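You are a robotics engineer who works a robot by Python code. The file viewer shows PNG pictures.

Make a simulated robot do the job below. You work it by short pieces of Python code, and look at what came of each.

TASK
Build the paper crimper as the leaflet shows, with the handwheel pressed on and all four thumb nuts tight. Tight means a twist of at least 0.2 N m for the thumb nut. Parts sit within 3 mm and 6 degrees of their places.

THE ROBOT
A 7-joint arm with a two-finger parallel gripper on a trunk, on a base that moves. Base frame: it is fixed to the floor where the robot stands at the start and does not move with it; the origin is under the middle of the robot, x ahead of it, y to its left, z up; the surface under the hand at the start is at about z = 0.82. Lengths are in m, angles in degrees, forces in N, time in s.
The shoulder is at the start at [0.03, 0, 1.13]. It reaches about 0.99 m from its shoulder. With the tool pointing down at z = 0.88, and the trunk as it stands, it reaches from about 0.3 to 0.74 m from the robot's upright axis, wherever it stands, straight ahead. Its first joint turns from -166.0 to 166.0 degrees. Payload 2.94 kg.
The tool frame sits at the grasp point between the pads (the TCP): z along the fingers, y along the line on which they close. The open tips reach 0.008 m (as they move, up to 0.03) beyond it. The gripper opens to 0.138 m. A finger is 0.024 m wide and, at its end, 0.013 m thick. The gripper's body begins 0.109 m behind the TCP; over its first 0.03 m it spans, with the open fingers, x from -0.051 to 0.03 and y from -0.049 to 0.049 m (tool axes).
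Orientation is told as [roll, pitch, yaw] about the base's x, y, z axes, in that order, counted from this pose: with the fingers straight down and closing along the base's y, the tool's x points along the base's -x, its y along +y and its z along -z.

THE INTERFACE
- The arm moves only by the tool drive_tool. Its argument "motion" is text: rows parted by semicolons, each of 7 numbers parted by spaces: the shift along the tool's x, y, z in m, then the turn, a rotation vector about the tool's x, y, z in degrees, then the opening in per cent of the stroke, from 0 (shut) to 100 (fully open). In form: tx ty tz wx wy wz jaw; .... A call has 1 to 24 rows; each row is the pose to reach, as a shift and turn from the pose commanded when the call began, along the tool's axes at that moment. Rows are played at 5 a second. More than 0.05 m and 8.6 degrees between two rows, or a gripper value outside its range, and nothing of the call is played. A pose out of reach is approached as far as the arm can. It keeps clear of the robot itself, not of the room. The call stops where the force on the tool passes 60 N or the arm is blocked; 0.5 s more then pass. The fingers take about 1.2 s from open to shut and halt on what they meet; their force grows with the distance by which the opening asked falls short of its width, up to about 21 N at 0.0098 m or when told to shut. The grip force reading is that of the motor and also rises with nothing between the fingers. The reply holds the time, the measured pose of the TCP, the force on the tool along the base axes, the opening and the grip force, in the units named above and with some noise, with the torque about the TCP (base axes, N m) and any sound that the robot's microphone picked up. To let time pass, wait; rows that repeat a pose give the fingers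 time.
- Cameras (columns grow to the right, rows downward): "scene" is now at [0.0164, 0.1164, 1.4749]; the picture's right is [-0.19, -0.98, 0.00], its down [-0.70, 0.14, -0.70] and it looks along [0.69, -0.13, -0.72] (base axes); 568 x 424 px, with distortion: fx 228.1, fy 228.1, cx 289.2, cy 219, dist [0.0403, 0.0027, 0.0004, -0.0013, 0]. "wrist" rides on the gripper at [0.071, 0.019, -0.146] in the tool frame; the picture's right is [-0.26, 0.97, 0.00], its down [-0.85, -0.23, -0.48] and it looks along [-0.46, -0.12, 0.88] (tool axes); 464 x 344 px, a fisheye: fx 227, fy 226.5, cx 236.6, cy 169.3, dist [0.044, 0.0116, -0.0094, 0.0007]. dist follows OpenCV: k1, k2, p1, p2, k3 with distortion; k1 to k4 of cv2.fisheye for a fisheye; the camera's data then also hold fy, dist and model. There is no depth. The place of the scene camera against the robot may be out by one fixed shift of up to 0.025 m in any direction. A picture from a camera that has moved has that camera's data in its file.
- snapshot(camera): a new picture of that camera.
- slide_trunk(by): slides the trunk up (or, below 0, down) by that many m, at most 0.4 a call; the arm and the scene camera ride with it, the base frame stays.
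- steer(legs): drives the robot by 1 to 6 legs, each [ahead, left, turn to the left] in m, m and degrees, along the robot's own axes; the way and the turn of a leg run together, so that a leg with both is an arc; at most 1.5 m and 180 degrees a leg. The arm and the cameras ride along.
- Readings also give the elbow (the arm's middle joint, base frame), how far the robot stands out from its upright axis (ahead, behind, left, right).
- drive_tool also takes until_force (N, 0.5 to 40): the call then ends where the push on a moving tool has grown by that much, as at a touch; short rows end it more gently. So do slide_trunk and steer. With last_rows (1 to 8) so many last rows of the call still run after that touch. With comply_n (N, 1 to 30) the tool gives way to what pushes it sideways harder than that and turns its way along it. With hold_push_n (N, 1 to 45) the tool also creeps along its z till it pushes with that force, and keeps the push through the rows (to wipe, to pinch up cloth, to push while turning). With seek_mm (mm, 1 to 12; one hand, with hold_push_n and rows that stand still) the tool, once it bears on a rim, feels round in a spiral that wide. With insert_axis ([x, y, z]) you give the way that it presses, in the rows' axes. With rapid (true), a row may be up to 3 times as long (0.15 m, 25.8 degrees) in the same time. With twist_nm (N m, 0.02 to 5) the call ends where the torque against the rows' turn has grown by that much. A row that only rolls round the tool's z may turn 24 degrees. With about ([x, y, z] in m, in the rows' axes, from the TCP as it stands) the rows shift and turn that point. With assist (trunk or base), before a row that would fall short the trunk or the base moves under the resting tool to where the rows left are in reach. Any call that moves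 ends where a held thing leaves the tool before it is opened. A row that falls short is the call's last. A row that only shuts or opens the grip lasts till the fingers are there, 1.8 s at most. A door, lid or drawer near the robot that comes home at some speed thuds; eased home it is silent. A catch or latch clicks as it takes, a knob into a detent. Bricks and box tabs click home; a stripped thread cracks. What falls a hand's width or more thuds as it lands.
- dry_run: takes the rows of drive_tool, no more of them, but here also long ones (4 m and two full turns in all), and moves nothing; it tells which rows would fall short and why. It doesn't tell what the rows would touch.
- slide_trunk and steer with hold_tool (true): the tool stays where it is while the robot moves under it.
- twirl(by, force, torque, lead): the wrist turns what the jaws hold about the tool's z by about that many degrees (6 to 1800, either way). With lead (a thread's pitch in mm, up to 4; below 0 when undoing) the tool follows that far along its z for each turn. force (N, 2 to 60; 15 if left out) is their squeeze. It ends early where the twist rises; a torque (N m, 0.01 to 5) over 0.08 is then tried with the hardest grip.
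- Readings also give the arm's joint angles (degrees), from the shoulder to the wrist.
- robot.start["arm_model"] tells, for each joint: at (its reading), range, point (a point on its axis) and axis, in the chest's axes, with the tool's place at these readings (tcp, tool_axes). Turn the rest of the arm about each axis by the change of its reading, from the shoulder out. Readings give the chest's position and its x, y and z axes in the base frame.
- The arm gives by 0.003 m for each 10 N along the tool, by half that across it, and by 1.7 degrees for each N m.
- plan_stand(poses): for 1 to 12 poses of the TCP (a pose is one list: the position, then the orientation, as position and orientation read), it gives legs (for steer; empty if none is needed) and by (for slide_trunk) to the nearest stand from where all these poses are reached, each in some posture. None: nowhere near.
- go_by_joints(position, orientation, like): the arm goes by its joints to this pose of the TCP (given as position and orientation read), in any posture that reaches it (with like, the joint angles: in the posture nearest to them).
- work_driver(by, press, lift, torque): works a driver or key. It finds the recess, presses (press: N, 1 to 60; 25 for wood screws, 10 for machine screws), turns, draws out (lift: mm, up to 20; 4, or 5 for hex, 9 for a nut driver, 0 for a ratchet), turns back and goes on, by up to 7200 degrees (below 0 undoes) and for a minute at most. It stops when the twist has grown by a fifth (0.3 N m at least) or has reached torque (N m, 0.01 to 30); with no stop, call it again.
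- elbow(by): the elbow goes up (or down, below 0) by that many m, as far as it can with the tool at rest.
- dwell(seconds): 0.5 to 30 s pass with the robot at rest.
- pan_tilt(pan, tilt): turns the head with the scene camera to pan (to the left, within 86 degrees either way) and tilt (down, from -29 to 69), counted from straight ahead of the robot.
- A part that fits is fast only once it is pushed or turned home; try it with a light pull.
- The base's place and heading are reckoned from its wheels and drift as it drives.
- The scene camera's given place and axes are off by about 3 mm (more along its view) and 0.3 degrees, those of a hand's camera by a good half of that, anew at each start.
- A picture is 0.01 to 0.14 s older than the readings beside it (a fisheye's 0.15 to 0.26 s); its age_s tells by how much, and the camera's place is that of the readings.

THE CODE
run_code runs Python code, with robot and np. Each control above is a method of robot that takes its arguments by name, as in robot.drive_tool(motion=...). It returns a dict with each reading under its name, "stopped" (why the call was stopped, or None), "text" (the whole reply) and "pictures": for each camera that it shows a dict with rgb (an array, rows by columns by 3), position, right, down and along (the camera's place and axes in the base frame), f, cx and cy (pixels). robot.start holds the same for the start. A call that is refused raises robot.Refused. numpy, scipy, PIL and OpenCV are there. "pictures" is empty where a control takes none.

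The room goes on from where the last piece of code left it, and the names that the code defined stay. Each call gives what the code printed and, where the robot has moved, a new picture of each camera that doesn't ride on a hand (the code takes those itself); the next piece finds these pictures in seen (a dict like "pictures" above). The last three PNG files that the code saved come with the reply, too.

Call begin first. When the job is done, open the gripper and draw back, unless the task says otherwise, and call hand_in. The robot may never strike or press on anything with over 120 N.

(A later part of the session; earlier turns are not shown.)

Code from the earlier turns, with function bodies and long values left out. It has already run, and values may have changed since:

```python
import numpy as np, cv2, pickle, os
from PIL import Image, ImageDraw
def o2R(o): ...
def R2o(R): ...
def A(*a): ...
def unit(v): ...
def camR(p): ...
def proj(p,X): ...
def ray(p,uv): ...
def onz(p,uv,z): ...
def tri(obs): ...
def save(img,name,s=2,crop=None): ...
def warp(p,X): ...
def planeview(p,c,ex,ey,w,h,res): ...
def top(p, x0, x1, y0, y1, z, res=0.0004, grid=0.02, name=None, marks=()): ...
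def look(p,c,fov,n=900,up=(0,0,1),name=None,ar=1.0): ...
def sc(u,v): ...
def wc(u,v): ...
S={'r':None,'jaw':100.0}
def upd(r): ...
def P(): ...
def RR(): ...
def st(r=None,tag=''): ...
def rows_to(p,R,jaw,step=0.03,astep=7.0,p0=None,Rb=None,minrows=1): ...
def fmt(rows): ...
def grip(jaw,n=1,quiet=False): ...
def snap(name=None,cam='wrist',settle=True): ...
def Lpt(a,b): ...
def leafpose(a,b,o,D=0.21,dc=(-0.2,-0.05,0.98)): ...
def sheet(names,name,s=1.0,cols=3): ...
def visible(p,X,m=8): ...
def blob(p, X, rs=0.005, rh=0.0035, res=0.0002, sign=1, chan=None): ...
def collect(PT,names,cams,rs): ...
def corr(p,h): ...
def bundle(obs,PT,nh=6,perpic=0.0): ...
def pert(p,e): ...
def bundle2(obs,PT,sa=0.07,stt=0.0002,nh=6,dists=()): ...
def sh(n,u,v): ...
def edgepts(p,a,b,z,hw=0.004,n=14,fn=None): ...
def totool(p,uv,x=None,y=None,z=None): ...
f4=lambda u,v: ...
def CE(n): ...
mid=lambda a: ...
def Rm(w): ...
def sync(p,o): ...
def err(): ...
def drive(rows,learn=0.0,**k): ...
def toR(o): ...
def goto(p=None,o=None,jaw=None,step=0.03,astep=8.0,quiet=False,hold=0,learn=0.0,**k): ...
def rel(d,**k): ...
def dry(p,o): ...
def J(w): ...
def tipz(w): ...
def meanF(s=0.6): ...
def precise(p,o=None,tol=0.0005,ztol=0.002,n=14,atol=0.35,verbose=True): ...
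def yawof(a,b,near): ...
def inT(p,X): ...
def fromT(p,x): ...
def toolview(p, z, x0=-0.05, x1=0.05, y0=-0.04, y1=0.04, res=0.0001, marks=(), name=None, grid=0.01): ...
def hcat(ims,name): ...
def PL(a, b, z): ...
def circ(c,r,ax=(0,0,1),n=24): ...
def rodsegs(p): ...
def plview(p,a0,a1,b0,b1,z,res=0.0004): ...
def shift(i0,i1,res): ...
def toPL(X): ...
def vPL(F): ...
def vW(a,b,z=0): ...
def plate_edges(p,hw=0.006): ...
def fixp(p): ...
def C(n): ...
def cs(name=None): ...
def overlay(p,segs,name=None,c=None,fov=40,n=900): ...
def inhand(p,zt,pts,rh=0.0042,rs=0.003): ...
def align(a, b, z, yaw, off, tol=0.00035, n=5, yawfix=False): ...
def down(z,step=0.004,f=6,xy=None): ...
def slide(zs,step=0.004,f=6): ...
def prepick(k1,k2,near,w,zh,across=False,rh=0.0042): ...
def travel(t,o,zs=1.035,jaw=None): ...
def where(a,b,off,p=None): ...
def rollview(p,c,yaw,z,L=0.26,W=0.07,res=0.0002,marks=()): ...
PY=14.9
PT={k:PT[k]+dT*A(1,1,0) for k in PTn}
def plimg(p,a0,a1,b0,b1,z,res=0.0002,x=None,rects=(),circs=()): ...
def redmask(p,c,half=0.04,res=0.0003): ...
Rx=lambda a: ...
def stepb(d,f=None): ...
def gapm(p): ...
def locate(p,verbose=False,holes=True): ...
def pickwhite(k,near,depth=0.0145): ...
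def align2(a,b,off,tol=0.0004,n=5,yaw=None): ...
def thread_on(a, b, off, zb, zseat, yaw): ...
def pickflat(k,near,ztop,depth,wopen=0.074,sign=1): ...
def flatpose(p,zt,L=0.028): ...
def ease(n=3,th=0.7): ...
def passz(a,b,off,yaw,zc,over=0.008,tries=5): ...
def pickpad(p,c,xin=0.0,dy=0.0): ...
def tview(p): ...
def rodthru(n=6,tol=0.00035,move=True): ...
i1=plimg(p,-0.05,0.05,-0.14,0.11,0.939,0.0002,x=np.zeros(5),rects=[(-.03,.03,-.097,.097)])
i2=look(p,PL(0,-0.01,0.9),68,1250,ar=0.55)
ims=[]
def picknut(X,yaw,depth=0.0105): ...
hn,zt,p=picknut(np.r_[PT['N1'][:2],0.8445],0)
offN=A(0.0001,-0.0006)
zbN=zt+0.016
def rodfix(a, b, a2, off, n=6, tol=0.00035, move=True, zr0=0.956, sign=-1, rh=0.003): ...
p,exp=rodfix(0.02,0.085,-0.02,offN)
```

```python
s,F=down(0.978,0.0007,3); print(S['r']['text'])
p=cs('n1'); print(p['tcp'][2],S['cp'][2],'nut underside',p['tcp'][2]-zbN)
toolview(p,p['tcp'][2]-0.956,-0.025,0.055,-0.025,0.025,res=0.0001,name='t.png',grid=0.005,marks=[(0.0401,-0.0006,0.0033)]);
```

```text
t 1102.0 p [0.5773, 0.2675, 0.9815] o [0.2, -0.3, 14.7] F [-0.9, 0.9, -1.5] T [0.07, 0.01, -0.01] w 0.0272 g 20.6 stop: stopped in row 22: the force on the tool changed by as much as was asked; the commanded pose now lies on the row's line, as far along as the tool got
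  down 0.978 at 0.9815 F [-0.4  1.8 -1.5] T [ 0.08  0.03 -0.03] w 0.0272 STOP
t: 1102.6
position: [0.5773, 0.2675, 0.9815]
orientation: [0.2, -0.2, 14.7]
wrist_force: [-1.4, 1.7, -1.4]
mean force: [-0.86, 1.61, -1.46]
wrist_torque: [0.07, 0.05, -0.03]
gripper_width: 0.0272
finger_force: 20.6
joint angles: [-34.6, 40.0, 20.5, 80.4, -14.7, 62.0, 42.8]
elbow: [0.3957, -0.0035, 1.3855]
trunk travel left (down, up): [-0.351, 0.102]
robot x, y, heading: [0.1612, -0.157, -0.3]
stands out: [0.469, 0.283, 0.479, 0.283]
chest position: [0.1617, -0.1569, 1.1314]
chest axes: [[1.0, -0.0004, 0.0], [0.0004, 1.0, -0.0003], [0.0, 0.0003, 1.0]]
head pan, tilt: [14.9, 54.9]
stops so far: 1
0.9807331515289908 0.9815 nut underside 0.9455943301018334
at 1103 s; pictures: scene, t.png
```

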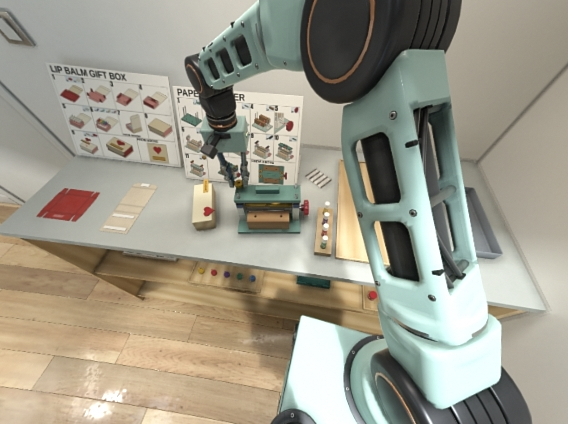

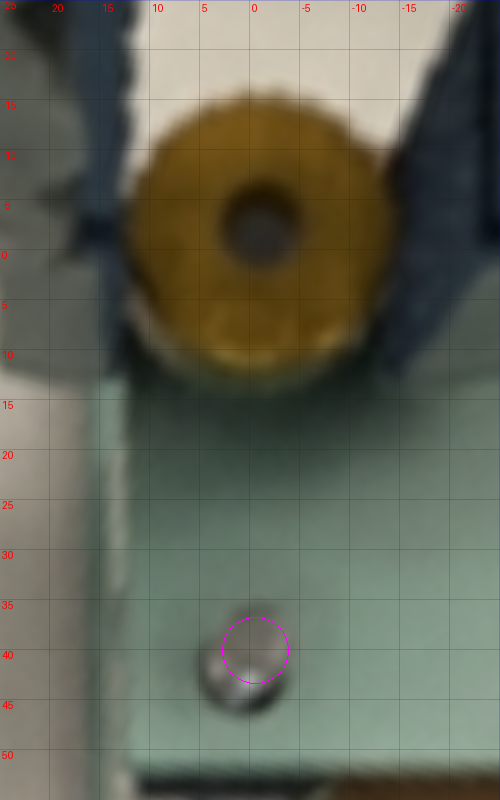

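```python
rel(vW(-0.0002,0.0008,-0.0004),quiet=True); print(vPL(meanF(1.0)))
r=upd(robot.twirl(by=360,force=12,lead=1.0)); print(r['text'])
S['cp']=P(); S['cR']=RR(); S['jaw']=r['gripper_width']/0.1381*100
p=cs('n2'); print(p['tcp'],R2o(p['R']))
toolview(p,p['tcp'][2]-0.956,-0.025,0.055,-0.04,0.04,res=0.0001,name='t.png',grid=0.005);
```

```text
[-0.3011  0.463   2.38  ]
t: 1129.3
position: [0.5776, 0.268, 0.9791]
orientation: [-0.4, 0.0, 15.0]
wrist_force: [0.3, -0.1, -0.7]
mean force: [0.13, 0.03, 0.05]
wrist_torque: [0.0, 0.03, -0.01]
gripper_width: 0.0416
finger_force: 0.3
joint angles: [-40.8, 39.4, 11.1, 79.9, -8.3, 61.8, 38.4]
elbow: [0.3786, 0.0127, 1.3879]
trunk travel left (down, up): [-0.351, 0.102]
robot x, y, heading: [0.1613, -0.157, -0.3]
stands out: [0.469, 0.283, 0.481, 0.283]
chest position: [0.1618, -0.1571, 1.1314]
chest axes: [[1.0, -0.0004, 0.0], [0.0004, 1.0, 0.0], [0.0, 0.0, 1.0]]
head pan, tilt: [14.9, 54.9]
stops so far: 1
fingers rolled: 360.0
strokes: 4
[0.5782 0.268  0.9789] [-0.3182 -0.0172 15.0189]
at 1130 s; pictures: scene, t.png
```

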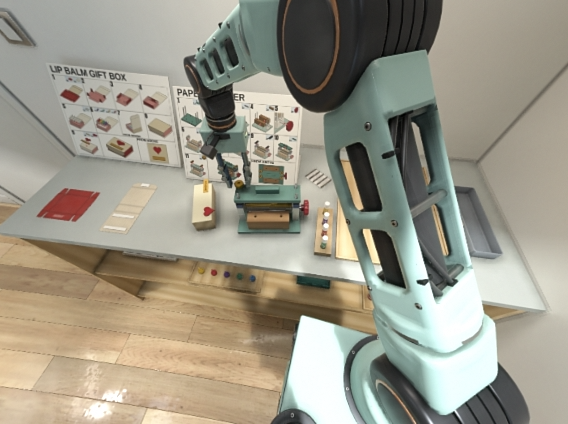

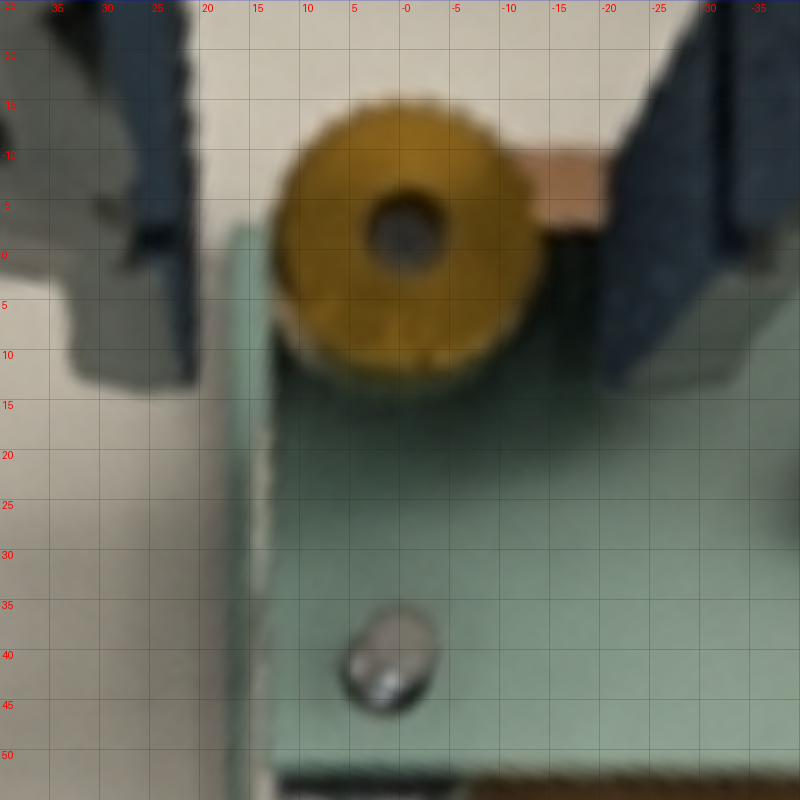

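```python
print(vPL(meanF(0.6)),P(),S['r']['orientation'],S['r']['gripper_width'])
def tw(**k):
    r=upd(robot.twirl(**k))
    S['cp']=P(); S['cR']=RR(); S['jaw']=min(100,r['gripper_width']/0.1381*100)
    skip=('elbow','trunk','robot x','stands','chest','head','joint')
    print('\n'.join(l for l in r['text'].split('\n') if not l.startswith(skip))); return r
r=tw(by=1080,force=12,lead=1.0,torque=0.3)
p=cs('n3'); print(p['tcp'],R2o(p['R']))
toolview(p,p['tcp'][2]-0.956,-0.025,0.055,-0.04,0.04,res=0.0001,name='t.png',grid=0.005);
```

```text
[ 0.1932  0.1038 -0.32  ] [0.5776 0.268  0.9791] [-0.4, 0.0, 15.0] 0.0416
t: 1195.3
position: [0.5785, 0.2696, 0.9752]
orientation: [-0.1, -0.5, -107.7]
wrist_force: [0.1, -0.3, -0.2]
mean force: [0.01, 0.15, 0.37]
wrist_torque: [0.0, -0.03, -0.05]
gripper_width: 0.0408
finger_force: 0.1
stops so far: 1
fingers rolled: 1010.0
strokes: 8
stopped: it turns too hard, or the strokes slip, at about 0.20 N m
[0.5798 0.267  0.9758] [  -0.126    -0.4325 -107.7418]
at 1196 s; pictures: scene, t.png
```

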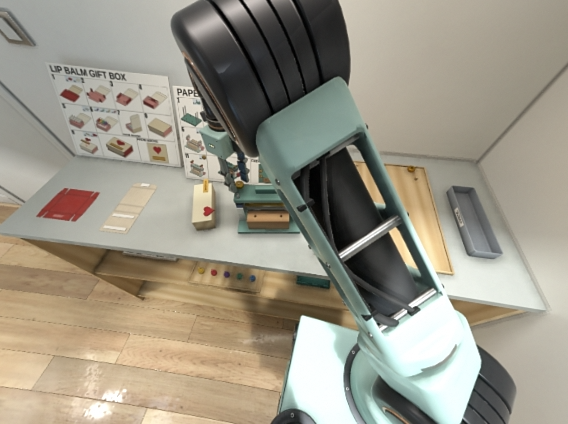

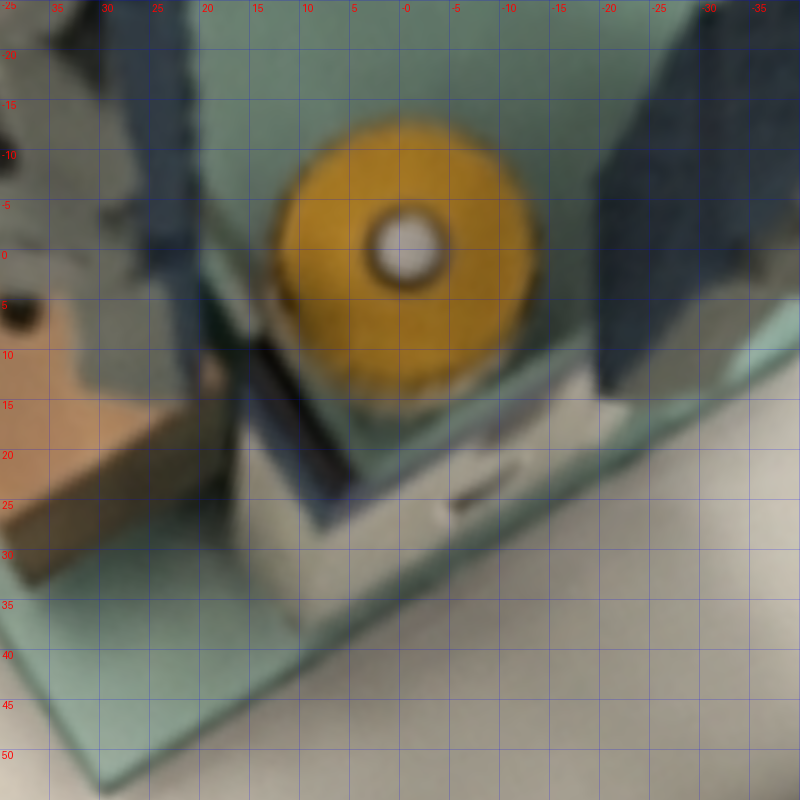

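```python
def torq(n=4):
    rs=[upd(robot.dwell(seconds=0.5)) for i in range(n)]
    return np.mean([r['wrist_torque'] for r in rs],0),np.mean([r['mean force'] for r in rs],0)
def sounds(r): return [l for l in r['text'].split('\n') if l.startswith('heard')]
def nutcentre(move=True,n=3,tol=0.0004):
    # centres the open hand on the rod end that shows in the nut
    for i in range(n):
        p=cs('nc'); exp=fromT(p,[-0.0001,-0.0006,p['tcp'][2]-0.956])
        bl=blob(p,exp,0.003,0.0027,0.0001,sign=-1,chan=2); e=(bl['X']-exp)*A(1,1,0)
        print('  rod end off',(vPL(e)[:2]*1000).round(2),'dia',round(bl['dia']*1000,1),'con',round(bl['con']),'z',round(p['tcp'][2],4))
        if np.linalg.norm(e)<tol or np.linalg.norm(e)>0.003 or i==n-1 or not move: break
        rel(e*0.75,quiet=True)
    return p
c=S['cp'].copy()
goto([c[0],c[1],0.9745],[0,0,-107.7],jaw=J(0.034),quiet=True,hold=1)
goto(None,[0,0,45],quiet=True,astep=8)
p=nutcentre()
T0,F0=torq(); print('zero',T0,F0)
grip(0,2,quiet=True); T,F=torq(); print('gripped',(T-T0).round(3),vPL(F-F0).round(1))
for i in range(12):
    r=goto(None,Rm([0,0,-2.0])@S['cR'],quiet=True); sd=sounds(r)
    T,F=torq(3); print(2*(i+1),'Tz',round(T[2]-T0[2],3),'F',vPL(F-F0).round(1),'yaw',S['r']['orientation'][2],sd)
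    if T[2]-T0[2]>0.30: break
```

```text
rod end off [-0.97 -0.44] dia 6.1 con 54 z 0.9739
  rod end off [ 0.19 -0.52] dia 5.9 con 57 z 0.9741
  rod end off [0.56 0.57] dia 6.1 con 61 z 0.9747
zero [0.0075 0.0175 0.    ] [ 0.16   -0.1425  0.0525]
gripped [ 0.023 -0.007  0.023] [-0.6  1.3  0. ]
2 Tz 0.063 F [-0.   0.8 -0.2] yaw 43.1 []
4 Tz 0.047 F [-2.7  0.9  0.2] yaw 40.7 []
6 Tz -0.013 F [-0.5  2.6 -2.9] yaw 38.8 []
8 Tz 0.0 F [-1.3  3.1 -2.6] yaw 36.9 []
10 Tz -0.033 F [-2.3  1.7 -2.4] yaw 34.8 []
12 Tz -0.043 F [-2.3  1.1 -2.5] yaw 32.7 []
14 Tz -0.09 F [-0.3  0.1 -0.5] yaw 30.7 []
16 Tz 0.013 F [-0.4  2.7  0. ] yaw 28.7 []
18 Tz 0.067 F [-0.5  0.8  2. ] yaw 26.9 []
20 Tz 0.067 F [-0.2  0.6  0.1] yaw 25.0 []
22 Tz 0.073 F [ 0.1 -0.1 -0.2] yaw 22.9 []
24 Tz 0.08 F [0.2 0.  0. ] yaw 21.0 []
at 1232 s; pictures: scene
```

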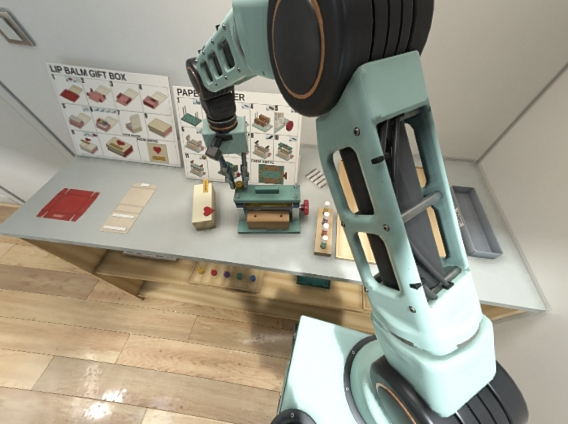

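```python
def turn(deg,per,twist=None,dz=0.0,jaw=0):
    n=int(np.ceil(abs(deg)/per)); rows=[[0,0,dz*(i+1)/n,0,0,deg*(i+1)/n,jaw] for i in range(n)]
    y0=S['r']['orientation'][2]; cp=S['cp'].copy(); cR=S['cR'].copy()
    k={} if twist is None else {'twist_nm':twist}
    r=robot.drive_tool(motion=fmt(rows),**k); upd(r); S['jaw']=jaw
    done=deg if not r['stopped'] else (y0-r['orientation'][2]+180)%360-180
    S['cR']=cR@Rm([0,0,done]); S['cp']=cp+cR[:,2]*dz*done/deg
    print('turn',deg,'limit',twist,'rolled',round((y0-r['orientation'][2]+180)%360-180,1),'T',r['wrist_torque'],'F',r['wrist_force'],'w',r['gripper_width'],'g',r['finger_force'],sounds(r),r['stopped'])
    return r
pA=cs('k1')
r=turn(30,3,0.15)
pB=cs('k2'); print(S['r']['wrist_torque'])
hcat([toolview(q,0.0185,-0.02,0.02,-0.02,0.02,res=0.00007,grid=0.02) for q in (pA,pB)],'t.png')
```

```text
turn 30 limit 0.15 rolled 3.5 T [0.02, 0.02, -0.05] F [-0.5, 0.7, 0.9] w 0.0255 g 20.5 [] stopped in row 2: the torque grew by the amount asked; the commanded pose is now the measured one
[-0.03, -0.02, -0.03]
at 1234 s; pictures: scene, t.png
```

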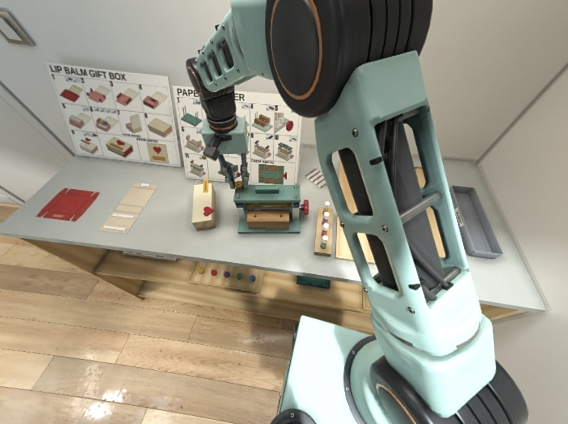

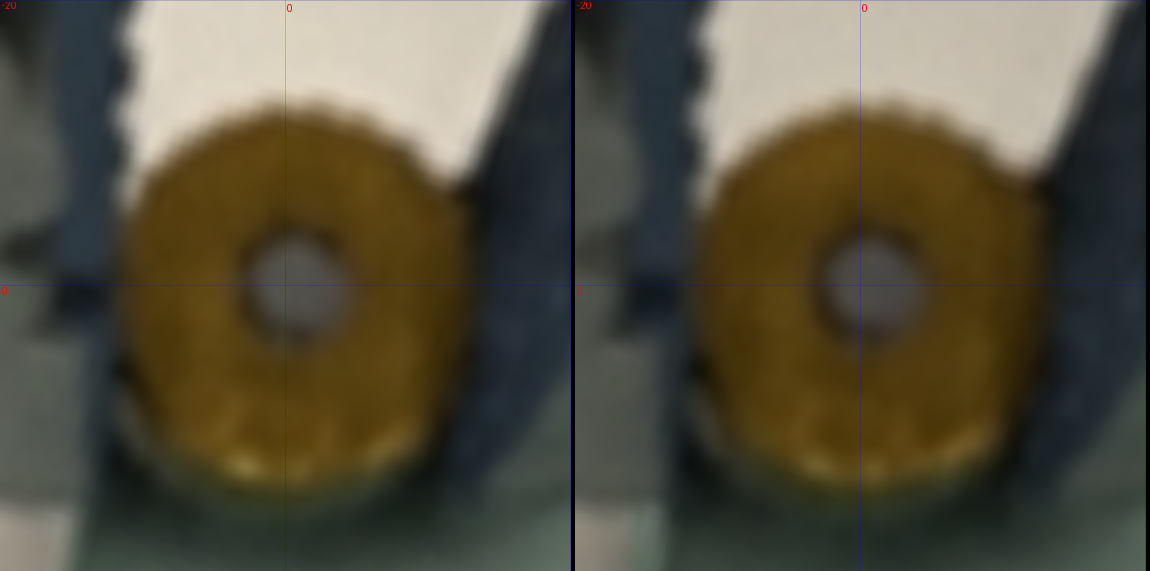

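```python
T,F=torq(3); print(T,F,S['r']['gripper_width'],S['r']['orientation'])
r=turn(40,4,0.28)
pB=cs('k3'); print(S['r']['wrist_torque'])
hcat([toolview(q,0.0185,-0.02,0.02,-0.02,0.02,res=0.00007,grid=0.02) for q in (C('k2'),pB)],'t.png')
```

```text
[ 0.01    0.0067 -0.04  ] [-0.0433  0.0433 -0.0667] 0.0255 [0.1, 0.1, 17.6]
turn 40 limit 0.28 rolled 39.3 T [-0.03, -0.01, 0.27] F [-1.0, -0.8, -0.2] w 0.0255 g 21.0 [] None
[0.0, 0.03, 0.08]
at 1239 s; pictures: scene, t.png
```

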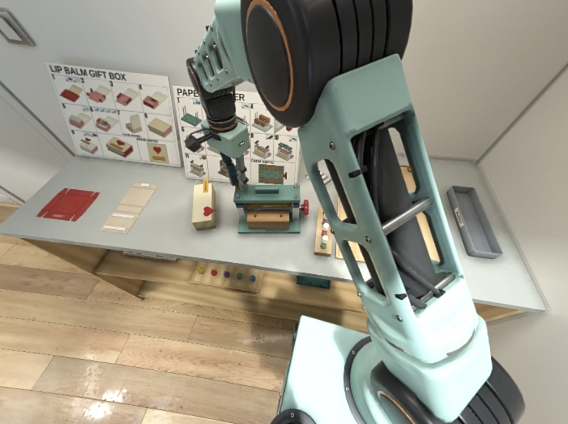

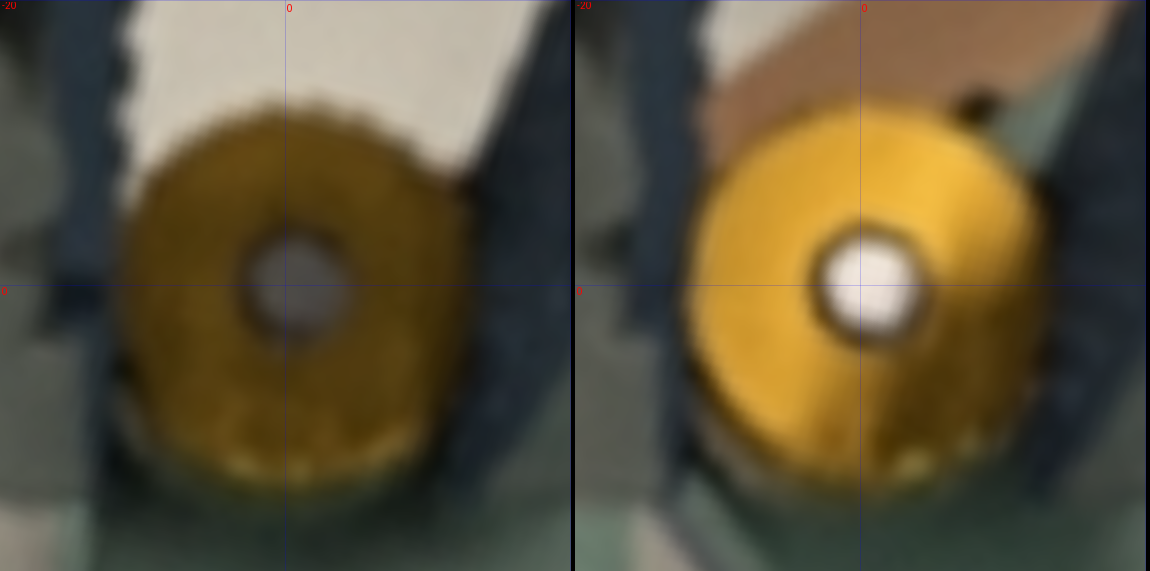

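```python
for i in range(6):
    r=turn(8,8,0.4)
grip(J(0.034),1,quiet=True); T,F=torq(2); print('open',T)
goto(None,[0,0,45],quiet=True,astep=8); grip(0,2,quiet=True); st()
for i in range(6):
    r=turn(12,6,0.4)
```

```text
turn 8 limit 0.4 rolled 8.0 T [-0.02, 0.03, 0.25] F [0.1, -0.3, 0.3] w 0.0255 g 20.3 [] None
turn 8 limit 0.4 rolled 8.1 T [0.0, -0.03, 0.29] F [0.3, -0.4, -0.5] w 0.0255 g 20.9 [] None
turn 8 limit 0.4 rolled 7.3 T [0.0, 0.03, 0.27] F [0.3, 1.8, 0.6] w 0.0255 g 20.7 [] None
turn 8 limit 0.4 rolled 8.6 T [-0.01, 0.0, 0.28] F [0.3, -0.6, 0.9] w 0.0265 g 20.0 [] None
turn 8 limit 0.4 rolled 8.1 T [-0.02, -0.01, 0.17] F [0.0, 0.8, -0.6] w 0.0274 g 20.6 [] None
turn 8 limit 0.4 rolled 8.1 T [0.07, -0.03, 0.07] F [3.1, 2.1, 0.5] w 0.0274 g 20.8 [] None
open [-0.025  0.005  0.   ]
 t 1249.2 p [0.5802, 0.2677, 0.9745] o [-0.1, 0.0, 45.4] F [0.6, 0.1, -0.7] T [0.0, 0.0, 0.01] w 0.0255 g 21.3 stop: None
   > mean force: [0.16, -0.18, -0.13]
turn 12 limit 0.4 rolled 11.5 T [-0.01, -0.03, 0.27] F [0.4, 0.5, 0.0] w 0.0274 g 20.9 [] None
turn 12 limit 0.4 rolled 12.3 T [-0.03, -0.02, 0.08] F [0.5, -1.1, -0.1] w 0.0277 g 20.9 [] None
turn 12 limit 0.4 rolled 12.3 T [0.0, 0.02, 0.01] F [0.0, -0.4, 0.4] w 0.0266 g 20.8 [] None
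turn 12 limit 0.4 rolled 11.6 T [0.02, -0.01, 0.35] F [0.2, -0.5, 0.2] w 0.0262 g 20.9 [] None
turn 12 limit 0.4 rolled 12.0 T [-0.01, 0.02, 0.18] F [0.2, -0.5, 0.3] w 0.0275 g 20.8 [] None
turn 12 limit 0.4 rolled 12.3 T [0.03, 0.01, 0.1] F [-0.1, 0.1, -0.7] w 0.0277 g 20.6 [] None
at 1254 s; pictures: scene
```

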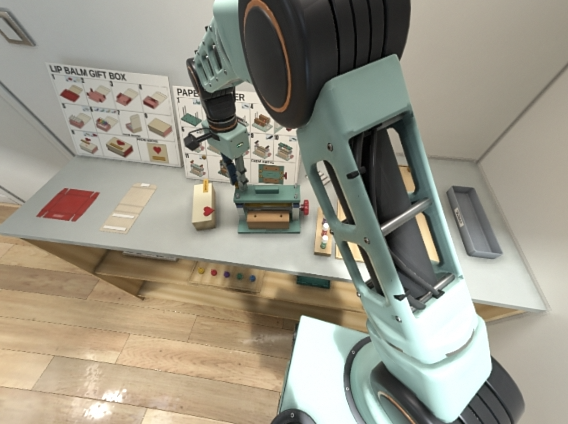

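```python
grip(J(0.034),1,quiet=True)
goto(None,[0,0,PY],quiet=True)
goto([S['cp'][0],S['cp'][1],1.03],step=0.012,quiet=True)
goto(PL(-0.02,-0.1,1.03),[0,0,0],quiet=True,learn=0.35); 
hn,zt,p=picknut(np.r_[PT['N2'][:2],0.8445],0)
i1=toolview(p,zt,-0.025,0.025,-0.025,0.025,res=0.00008,grid=0.005,marks=[(hn[0],hn[1],0.0138),(hn[0],hn[1],0.0037)])
Image.fromarray(i1).save('t.png')
```

```text
nut in tool [ 1.8 -0.2 46. ] 8.4
  down 0.8636 at 0.8633 F [-0.3 -0.2 -0.3] T [ 0.03 -0.01 -0.02] w 0.0375 
top in tool z 0.018747535492577683
grip t 1269.1 p [0.5295, -0.2987, 0.8634] o [0.2, 0.1, 0.3] F [-0.6, -0.2, -0.1] T [0.0, -0.01, 0.04] w 0.0275 g 20.9 stop: None
   > mean force: [0.24, 0.06, 0.18]
  hole [ 0.68 -1.86] dia 7.8 con 9
at 1271 s; pictures: scene, t.png
```

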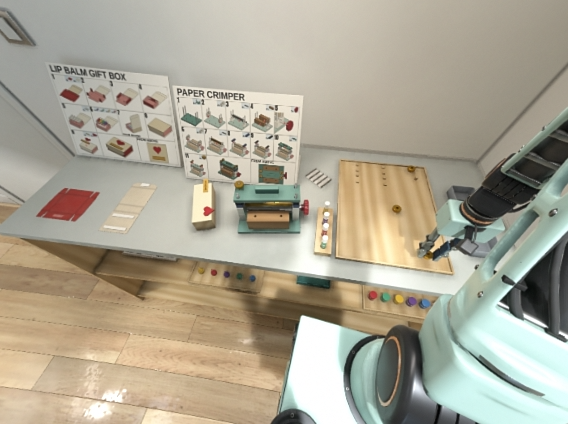

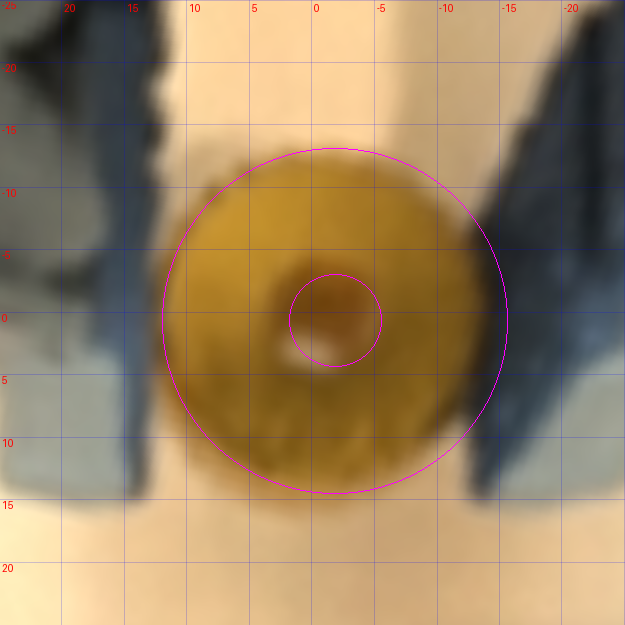

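```python
offN=A(0.0004,-0.0006); zbN=zt+0.016
travel(PL(0.02,-0.085,0),[0,0,PY],zs=1.03)
goto(PL(0.0203,-0.0845,0.9955),quiet=True,step=0.008,learn=0.1)
p,exp=rodfix(0.02,-0.085,-0.02,offN,n=4)
e=where(0.02,-0.085,offN,p)
toolview(p,p['tcp'][2]-0.956,-0.03,0.055,-0.025,0.025,res=0.0001,name='t.png',grid=0.005,marks=[(0.04+offN[0],offN[1],0.0033)]);
```

```text
travel err (array([1.3313, 0.0189, 0.255 ]), array([-0.0603, -0.104 , -0.0001]))
  rod-nut [ 0.87 -6.83] dia 6.1 con -3 z 0.9947 [ 0.   0.  14.7]
  rod-nut [3.38 0.25] dia 7.1 con 4 z 0.9945 [ 0.2  0.2 14.8]
  rod-nut [2.01 0.5 ] dia 6.9 con 6 z 0.9936 [ 0.1  0.  14.7]
  rod-nut [1.05 0.22] dia 7.3 con 6 z 0.9951 [ 0.1 -0.  14.8]
  where [ 4.2  -5.98] yaw -0.08 z 0.9951
at 1281 s; pictures: scene, t.png
```

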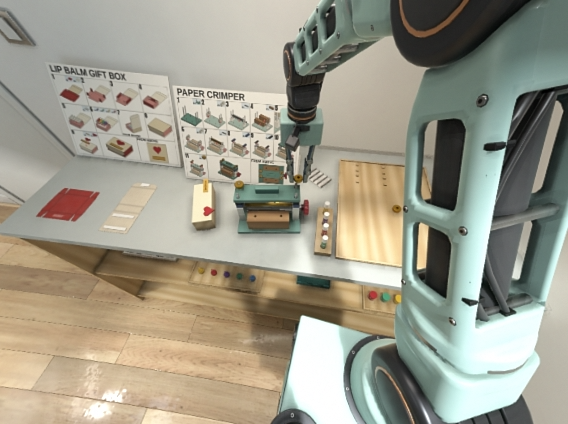

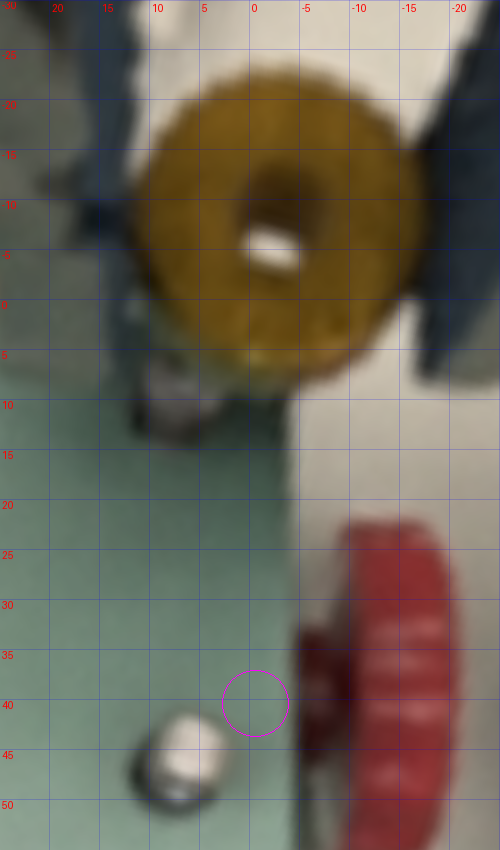

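```python
rel(-vW(*e),quiet=True,step=0.004)
p=align2(0.02,-0.0848,offN,tol=0.0004,n=4)
toolview(p,p['tcp'][2]-0.956,-0.03,0.055,-0.025,0.025,res=0.0001,name='t.png',grid=0.005,marks=[(0.04+offN[0],offN[1],0.0033)]);
```

```text
align2 0 [ 0.34 -0.01] yaw 0 z 0.9941 tilt [0.1 0.1]
at 1282 s; pictures: scene, t.png
```

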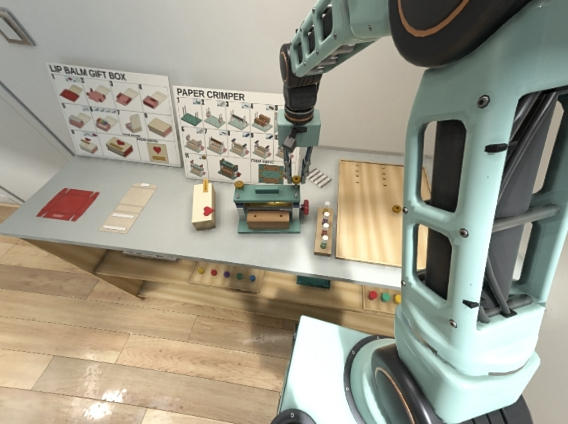

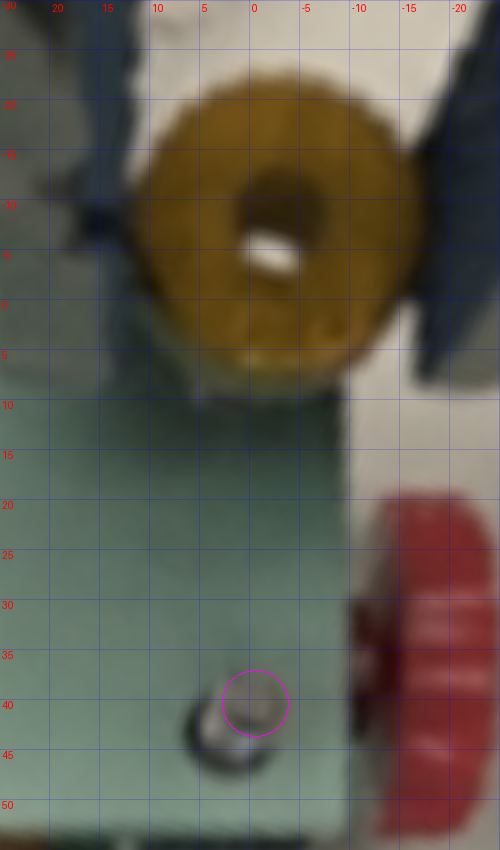

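```python
ZMIN=0.9745
def stroke(dz=0.00042,span=40,per=16,wopen=0.033):
    # opens, winds back to PY+span, shuts, and turns clockwise to PY-span
    y=R2o(S['cR'])[2]; back=-(PY+span-y); rows=[[0,0,0,0,0,0,J(wopen)]]
    n=int(np.ceil(abs(back)/20))
    rows+=[[0,0,0,0,0,back*(i+1)/n,J(wopen)] for i in range(n)]
    rows+=[[0,0,0,0,0,back,J(wopen)],[0,0,0,0,0,back,0],[0,0,0,0,0,back,0]]
    dz=float(np.clip(S['cp'][2]-ZMIN,0,dz)); n=int(np.ceil(2*span/per))
    rows+=[[0,0,dz*(i+1)/n,0,0,back+2*span*(i+1)/n,0] for i in range(n)]
    r=drive(rows); F=np.array(r['wrist_force'])
    print('stroke z',round(S['cp'][2],4),'yaw',r['orientation'][2],'Tz',r['wrist_torque'][2],'F',vPL(F).round(1),'w',r['gripper_width'],sounds(r),r['stopped'] or '')
    return r
def seton():
    s,F=down(0.977,0.0007,3)
    print('nut underside',round(P()[2]-zbN,4)); return bool(s) and P()[2]-zbN<0.949
ok=seton(); print(ok)
if ok:
    ease()
    goto(None,[0,0,PY],quiet=True)
    r=turn(40,10,None,dz=0.0003)
    for i in range(6):
        r=stroke()
        if r['stopped'] or np.abs(r['wrist_force']).max()>8: break
    grip(J(0.033),1,quiet=True); goto(None,[0,0,PY],quiet=True)
    p=cs('n5'); print(p['tcp'][2])
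    toolview(p,p['tcp'][2]-0.956,-0.025,0.055,-0.035,0.035,res=0.0001,name='t.png',grid=0.005,marks=[(0.04,-0.0006,0.0033),(0,-0.0006,0.0033)]);
```

```text
t 1288.0 p [0.6224, 0.105, 0.9792] o [0.0, 0.0, 14.9] F [-0.6, 0.5, -0.4] T [-0.03, 0.02, -0.01] w 0.0275 g 21.2 stop: stopped in row 3: the force on the tool changed by as much as was asked; the commanded pose now lies on the row's line, as far along as the tool got
  down 0.977 at 0.9792 F [-0.8  1.  -0. ] T [-0.01  0.02 -0.04] w 0.0275 STOP
nut underside 0.9445
True
  ease [-1.9  2.2  0.2] [-0.05, 0.03, -0.03] -> [-0.72  0.81  0.  ] 0
  ease [-0.5  1.   0.1] [-0.09, 0.01, 0.02] -> [-0.29  0.66  0.  ] 0
  ease [-0.  -2.1 -0.1] [-0.08, -0.01, -0.01] -> [-0.01 -0.92  0.  ] 0
turn 40 limit None rolled 40.0 T [-0.03, -0.01, 0.0] F [2.9, 0.4, -0.9] w 0.0275 g 21.2 [] None
stroke z 0.9785 yaw -25.2 Tz 0.05 F [ 1.  -0.4 -0.2] w 0.0275 [] 
stroke z 0.9781 yaw -25.1 Tz 0.0 F [ 0.4  0.7 -0.7] w 0.0254 [] 
stroke z 0.9776 yaw -25.3 Tz 0.0 F [ 2.6 -1.2  0.9] w 0.0269 [] 
stroke z 0.9772 yaw -25.1 Tz 0.01 F [ 1.1 -0.5  2.7] w 0.0258 [] 
stroke z 0.9768 yaw -25.1 Tz 0.03 F [ 0.  -1.8  3. ] w 0.0266 [] 
stroke z 0.9764 yaw -25.0 Tz 0.08 F [-0.6  0.2 -0.1] w 0.0274 [] 
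0.9754145599286251
at 1320 s; pictures: scene, t.png
```

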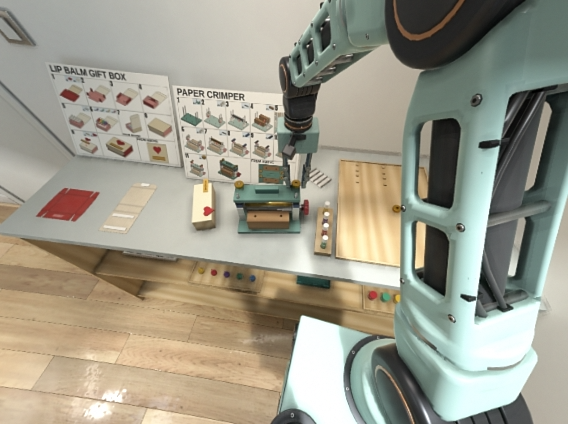

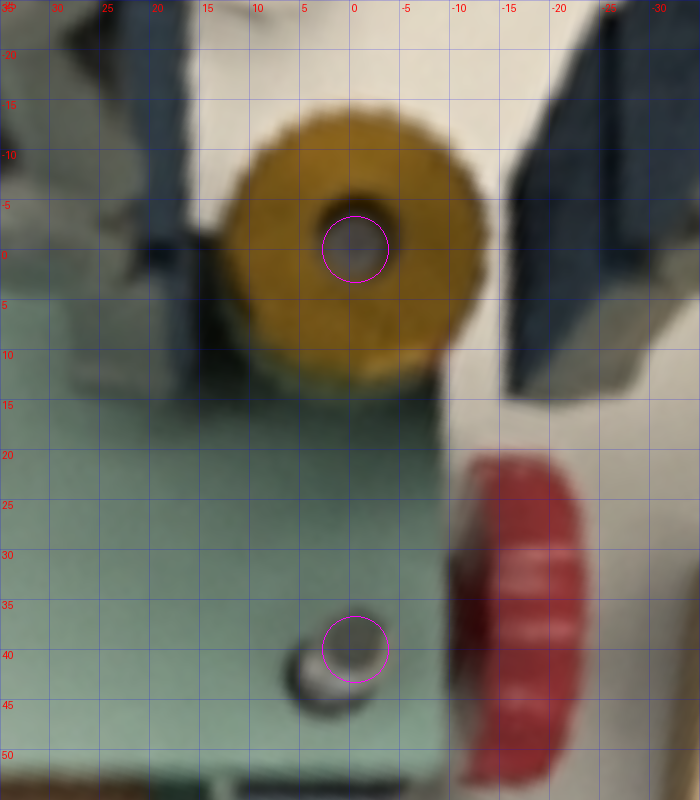

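```python
def rundown(nmax=18):
    for i in range(nmax):
        r=stroke()
        if r['stopped'] or np.abs(r['wrist_force']).max()>9: return False
        if r['wrist_torque'][2]>0.14: return True
    return False
def tstroke(span=40,sub=10):
    grip(J(0.033),1,quiet=True); goto(None,Rm([0,0,PY+span-R2o(S['cR'])[2]])@S['cR'],quiet=True,astep=8); grip(0,2,quiet=True)
    out=[]; snd=[]
    for i in range(int(2*span/sub)):
        r=drive([[0,0,0,0,0,sub*0.5,0],[0,0,0,0,0,sub,0]]); out.append((r['wrist_torque'][2],round(r['gripper_width']*1000,1))); snd+=sounds(r)
        if r['stopped']: print(r['stopped']); break
    print('Tz,width:',out,snd); return np.array(out)
ok=rundown(); print(ok)
if ok:
    for i in range(4): o_=tstroke()
```

```text
stroke z 0.976 yaw -25.0 Tz 0.0 F [ 1.3 -0.5  2.5] w 0.0274 [] 
stroke z 0.9755 yaw -25.0 Tz 0.0 F [ 0.3 -0.1  3. ] w 0.0258 [] 
stroke z 0.9751 yaw -25.3 Tz 0.02 F [ 2.3 -0.4  0.1] w 0.0271 [] 
stroke z 0.9747 yaw -25.1 Tz 0.03 F [-0.9  0.6 -0.1] w 0.0279 [] 
stroke z 0.9745 yaw -25.0 Tz 0.01 F [0.  0.8 0.5] w 0.0279 [] 
stroke z 0.9745 yaw -25.0 Tz 0.02 F [ 1.  -0.9 -0.2] w 0.0256 [] 
stroke z 0.9745 yaw -24.9 Tz 0.02 F [0.2 2.4 0. ] w 0.0268 [] 
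stroke z 0.9745 yaw -25.2 Tz -0.03 F [-0.4  0.9 -0.3] w 0.0279 [] 
stroke z 0.9745 yaw -25.1 Tz -0.01 F [ 1.7 -0.7  2.6] w 0.0272 [] 
stroke z 0.9745 yaw -25.1 Tz 0.05 F [ 3.2 -0.4  0. ] w 0.0256 [] 
stroke z 0.9745 yaw -24.6 Tz 0.11 F [0.3 2.7 0.2] w 0.0267 [] 
stroke z 0.9745 yaw -24.7 Tz 0.03 F [1.  1.6 2. ] w 0.0258 [] 
stroke z 0.9745 yaw -25.0 Tz 0.18 F [-0.1 -0.5 -0.1] w 0.0258 [] 
True
Tz,width: [(0.14, 27.5), (0.07, 27.5), (-0.12, 26.3), (0.27, 25.7), (0.45, 26.0), (0.27, 27.1), (0.06, 27.8), (0.03, 27.0)] []
Tz,width: [(0.24, 27.1), (0.18, 27.7), (0.1, 27.7), (0.02, 26.9), (0.35, 25.9), (0.22, 27.3), (0.13, 27.7), (-0.03, 26.9)] []
Tz,width: [(0.26, 26.5), (0.19, 27.7), (0.04, 27.7), (-0.06, 26.9), (0.32, 25.8), (0.25, 27.2), (0.16, 27.5), (0.01, 27.4)] []
Tz,width: [(0.31, 26.9), (0.22, 27.6), (0.09, 27.6), (-0.02, 26.6), (0.38, 25.7), (0.29, 27.1), (0.07, 27.9), (-0.04, 27.1)] []
at 1413 s; pictures: scene
```

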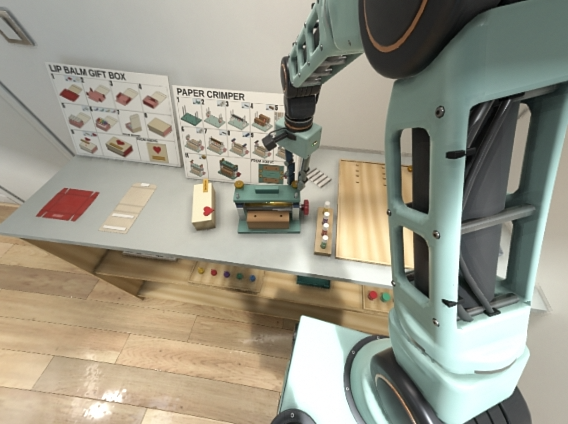

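```python
def leave():
    grip(J(0.033),1,quiet=True); goto(None,[0,0,PY],quiet=True)
    goto([S['cp'][0],S['cp'][1],1.03],step=0.012,quiet=True)
leave()
hn,zt,p=picknut(np.r_[PT['N3'][:2],0.8445],0)
toolview(p,zt,-0.025,0.025,-0.025,0.025,res=0.00008,grid=0.005,marks=[(0,-0.0006,0.0135),(0,-0.0006,0.0037)],name='t.png');
```

```text
nut in tool [ 1.8  1.1 46.9] 8.4
  down 0.8636 at 0.8634 F [-0.3  0.2  0.1] T [ 0.01 -0.01  0.04] w 0.0382 
top in tool z 0.01908711829935783
grip t 1426.4 p [0.7033, -0.2302, 0.8634] o [0.1, 0.1, 0.2] F [0.1, 0.0, 0.0] T [0.02, -0.01, 0.01] w 0.0276 g 20.8 stop: None
   > mean force: [-0.35, -0.03, -0.03]
  hole [-0.79  0.48] dia 8.3 con -1
at 1428 s; pictures: scene, t.png
```

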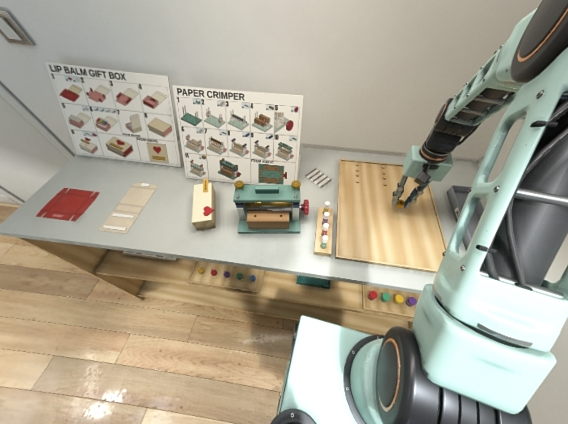

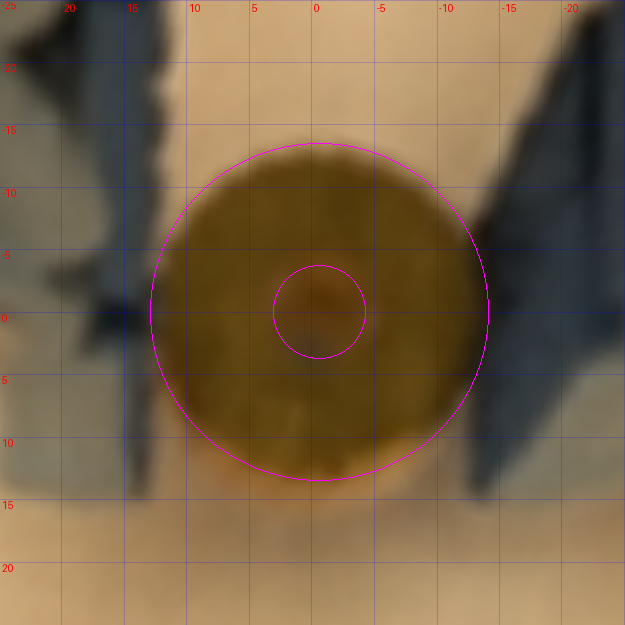

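```python
offN=A(0.0003,-0.0006); zbN=zt+0.016
travel(PL(-0.02,0.085,0),[0,0,PY],zs=1.03)
goto(PL(-0.0197,0.0857,0.9955),quiet=True,step=0.008,learn=0.1)
p=align2(-0.02,0.0853,offN,tol=0.0004,n=5); locate(p,True)
toolview(p,p['tcp'][2]-0.956,-0.06,0.045,-0.03,0.03,res=0.00012,name='t.png',grid=0.005,marks=[(-0.04+offN[0],offN[1],0.0033),(-0.04+offN[0],offN[1],0.0135)]);
```

```text
travel err (array([ 0.5388, -1.3399,  0.34  ]), array([-0.1041,  0.0602,  0.0851]))
  align2 0 [ 0.81 -1.11] yaw 0 z 0.9948 tilt [-0.1  0.2]
  align2 1 [-0.24  0.34] yaw 0 z 0.9953 tilt [-0.2  0.1]
  align2 2 [ 0.42 -0.43] yaw 0 z 0.995 tilt [-0.1  0.2]
  align2 3 [ 0.43 -0.4 ] yaw 0 z 0.995 tilt [-0.1  0.2]
  align2 4 [-0.27 -0.7 ] yaw 0 z 0.9933 tilt [-0.1  0.3]
n [31, 5, 12, 2] holes 2 shift mm [-0.77  0.64] yaw -0.04 scale 0.0022 rms 1.82
at 1439 s; pictures: scene, t.png
```

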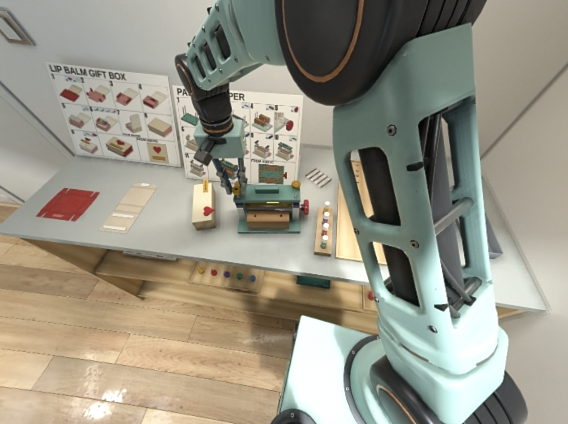

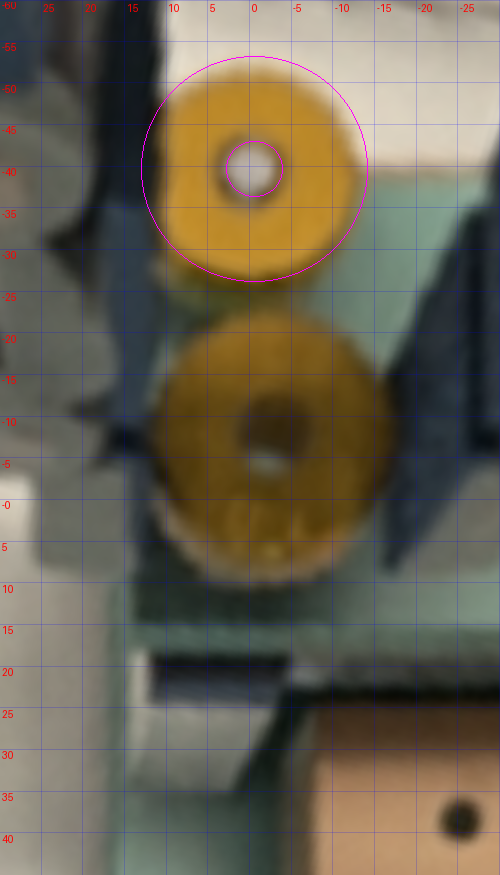

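```python
rel(vW(0,0.0007),quiet=True)
ok=seton(); print(ok)
if ok:
    ease(2,1.2)
    goto(None,[0,0,PY],quiet=True)
    r=turn(40,10,None,dz=0.0003)
    for i in range(4):
        r=stroke()
        if r['stopped'] or np.abs(r['wrist_force']).max()>8: break
    p=cs('n6a'); i1=toolview(p,p['tcp'][2]-0.956,-0.06,0.03,-0.05,0.05,res=0.00015,grid=0.01)
    grip(J(0.033),1,quiet=True); goto(None,[0,0,PY],quiet=True)
    p=cs('n6'); print(p['tcp'][2])
    hcat([i1,toolview(p,p['tcp'][2]-0.956,-0.06,0.03,-0.035,0.035,res=0.00015,grid=0.01,marks=[(-0.04,-0.0006,0.0033),(0,-0.0006,0.0033)])],'t.png')
```

```text
t 1444.6 p [0.5395, 0.2577, 0.9798] o [-0.1, 0.2, 15.0] F [-0.2, -0.6, 0.5] T [-0.04, 0.02, 0.02] w 0.0274 g 20.9 stop: stopped in row 22: the force on the tool changed by as much as was asked; the commanded pose now lies on the row's line, as far along as the tool got
  down 0.977 at 0.9798 F [-0.4 -0.9 -0.8] T [-0.03  0.03  0.01] w 0.0274 STOP
nut underside 0.9447
True
  ease [-0.7 -1.2 -0.5] [-0.04, -0.02, 0.02] -> [-0.38 -0.68  0.  ] 0
  ease [ 0.   4.2 -0.4] [0.02, 0.02, -0.01] -> [0.01 1.2  0.  ] 0
turn 40 limit None rolled 40.1 T [-0.05, -0.04, 0.02] F [0.2, -3.0, 0.1] w 0.0274 g 21.7 [] None
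stroke z 0.9791 yaw -25.2 Tz 0.01 F [ 1.6 -1.3  3.3] w 0.0257 [] 
stroke z 0.9787 yaw -25.1 Tz 0.02 F [ 1.4 -2.4  0. ] w 0.027 [] 
stroke z 0.9782 yaw -25.3 Tz 0.05 F [ 2.9 -0.1  0.1] w 0.0276 [] 
stroke z 0.9778 yaw -25.3 Tz 0.01 F [-0.2 -0.3  0.1] w 0.0276 [] 
0.9778955809209622
at 1469 s; pictures: scene, t.png
```

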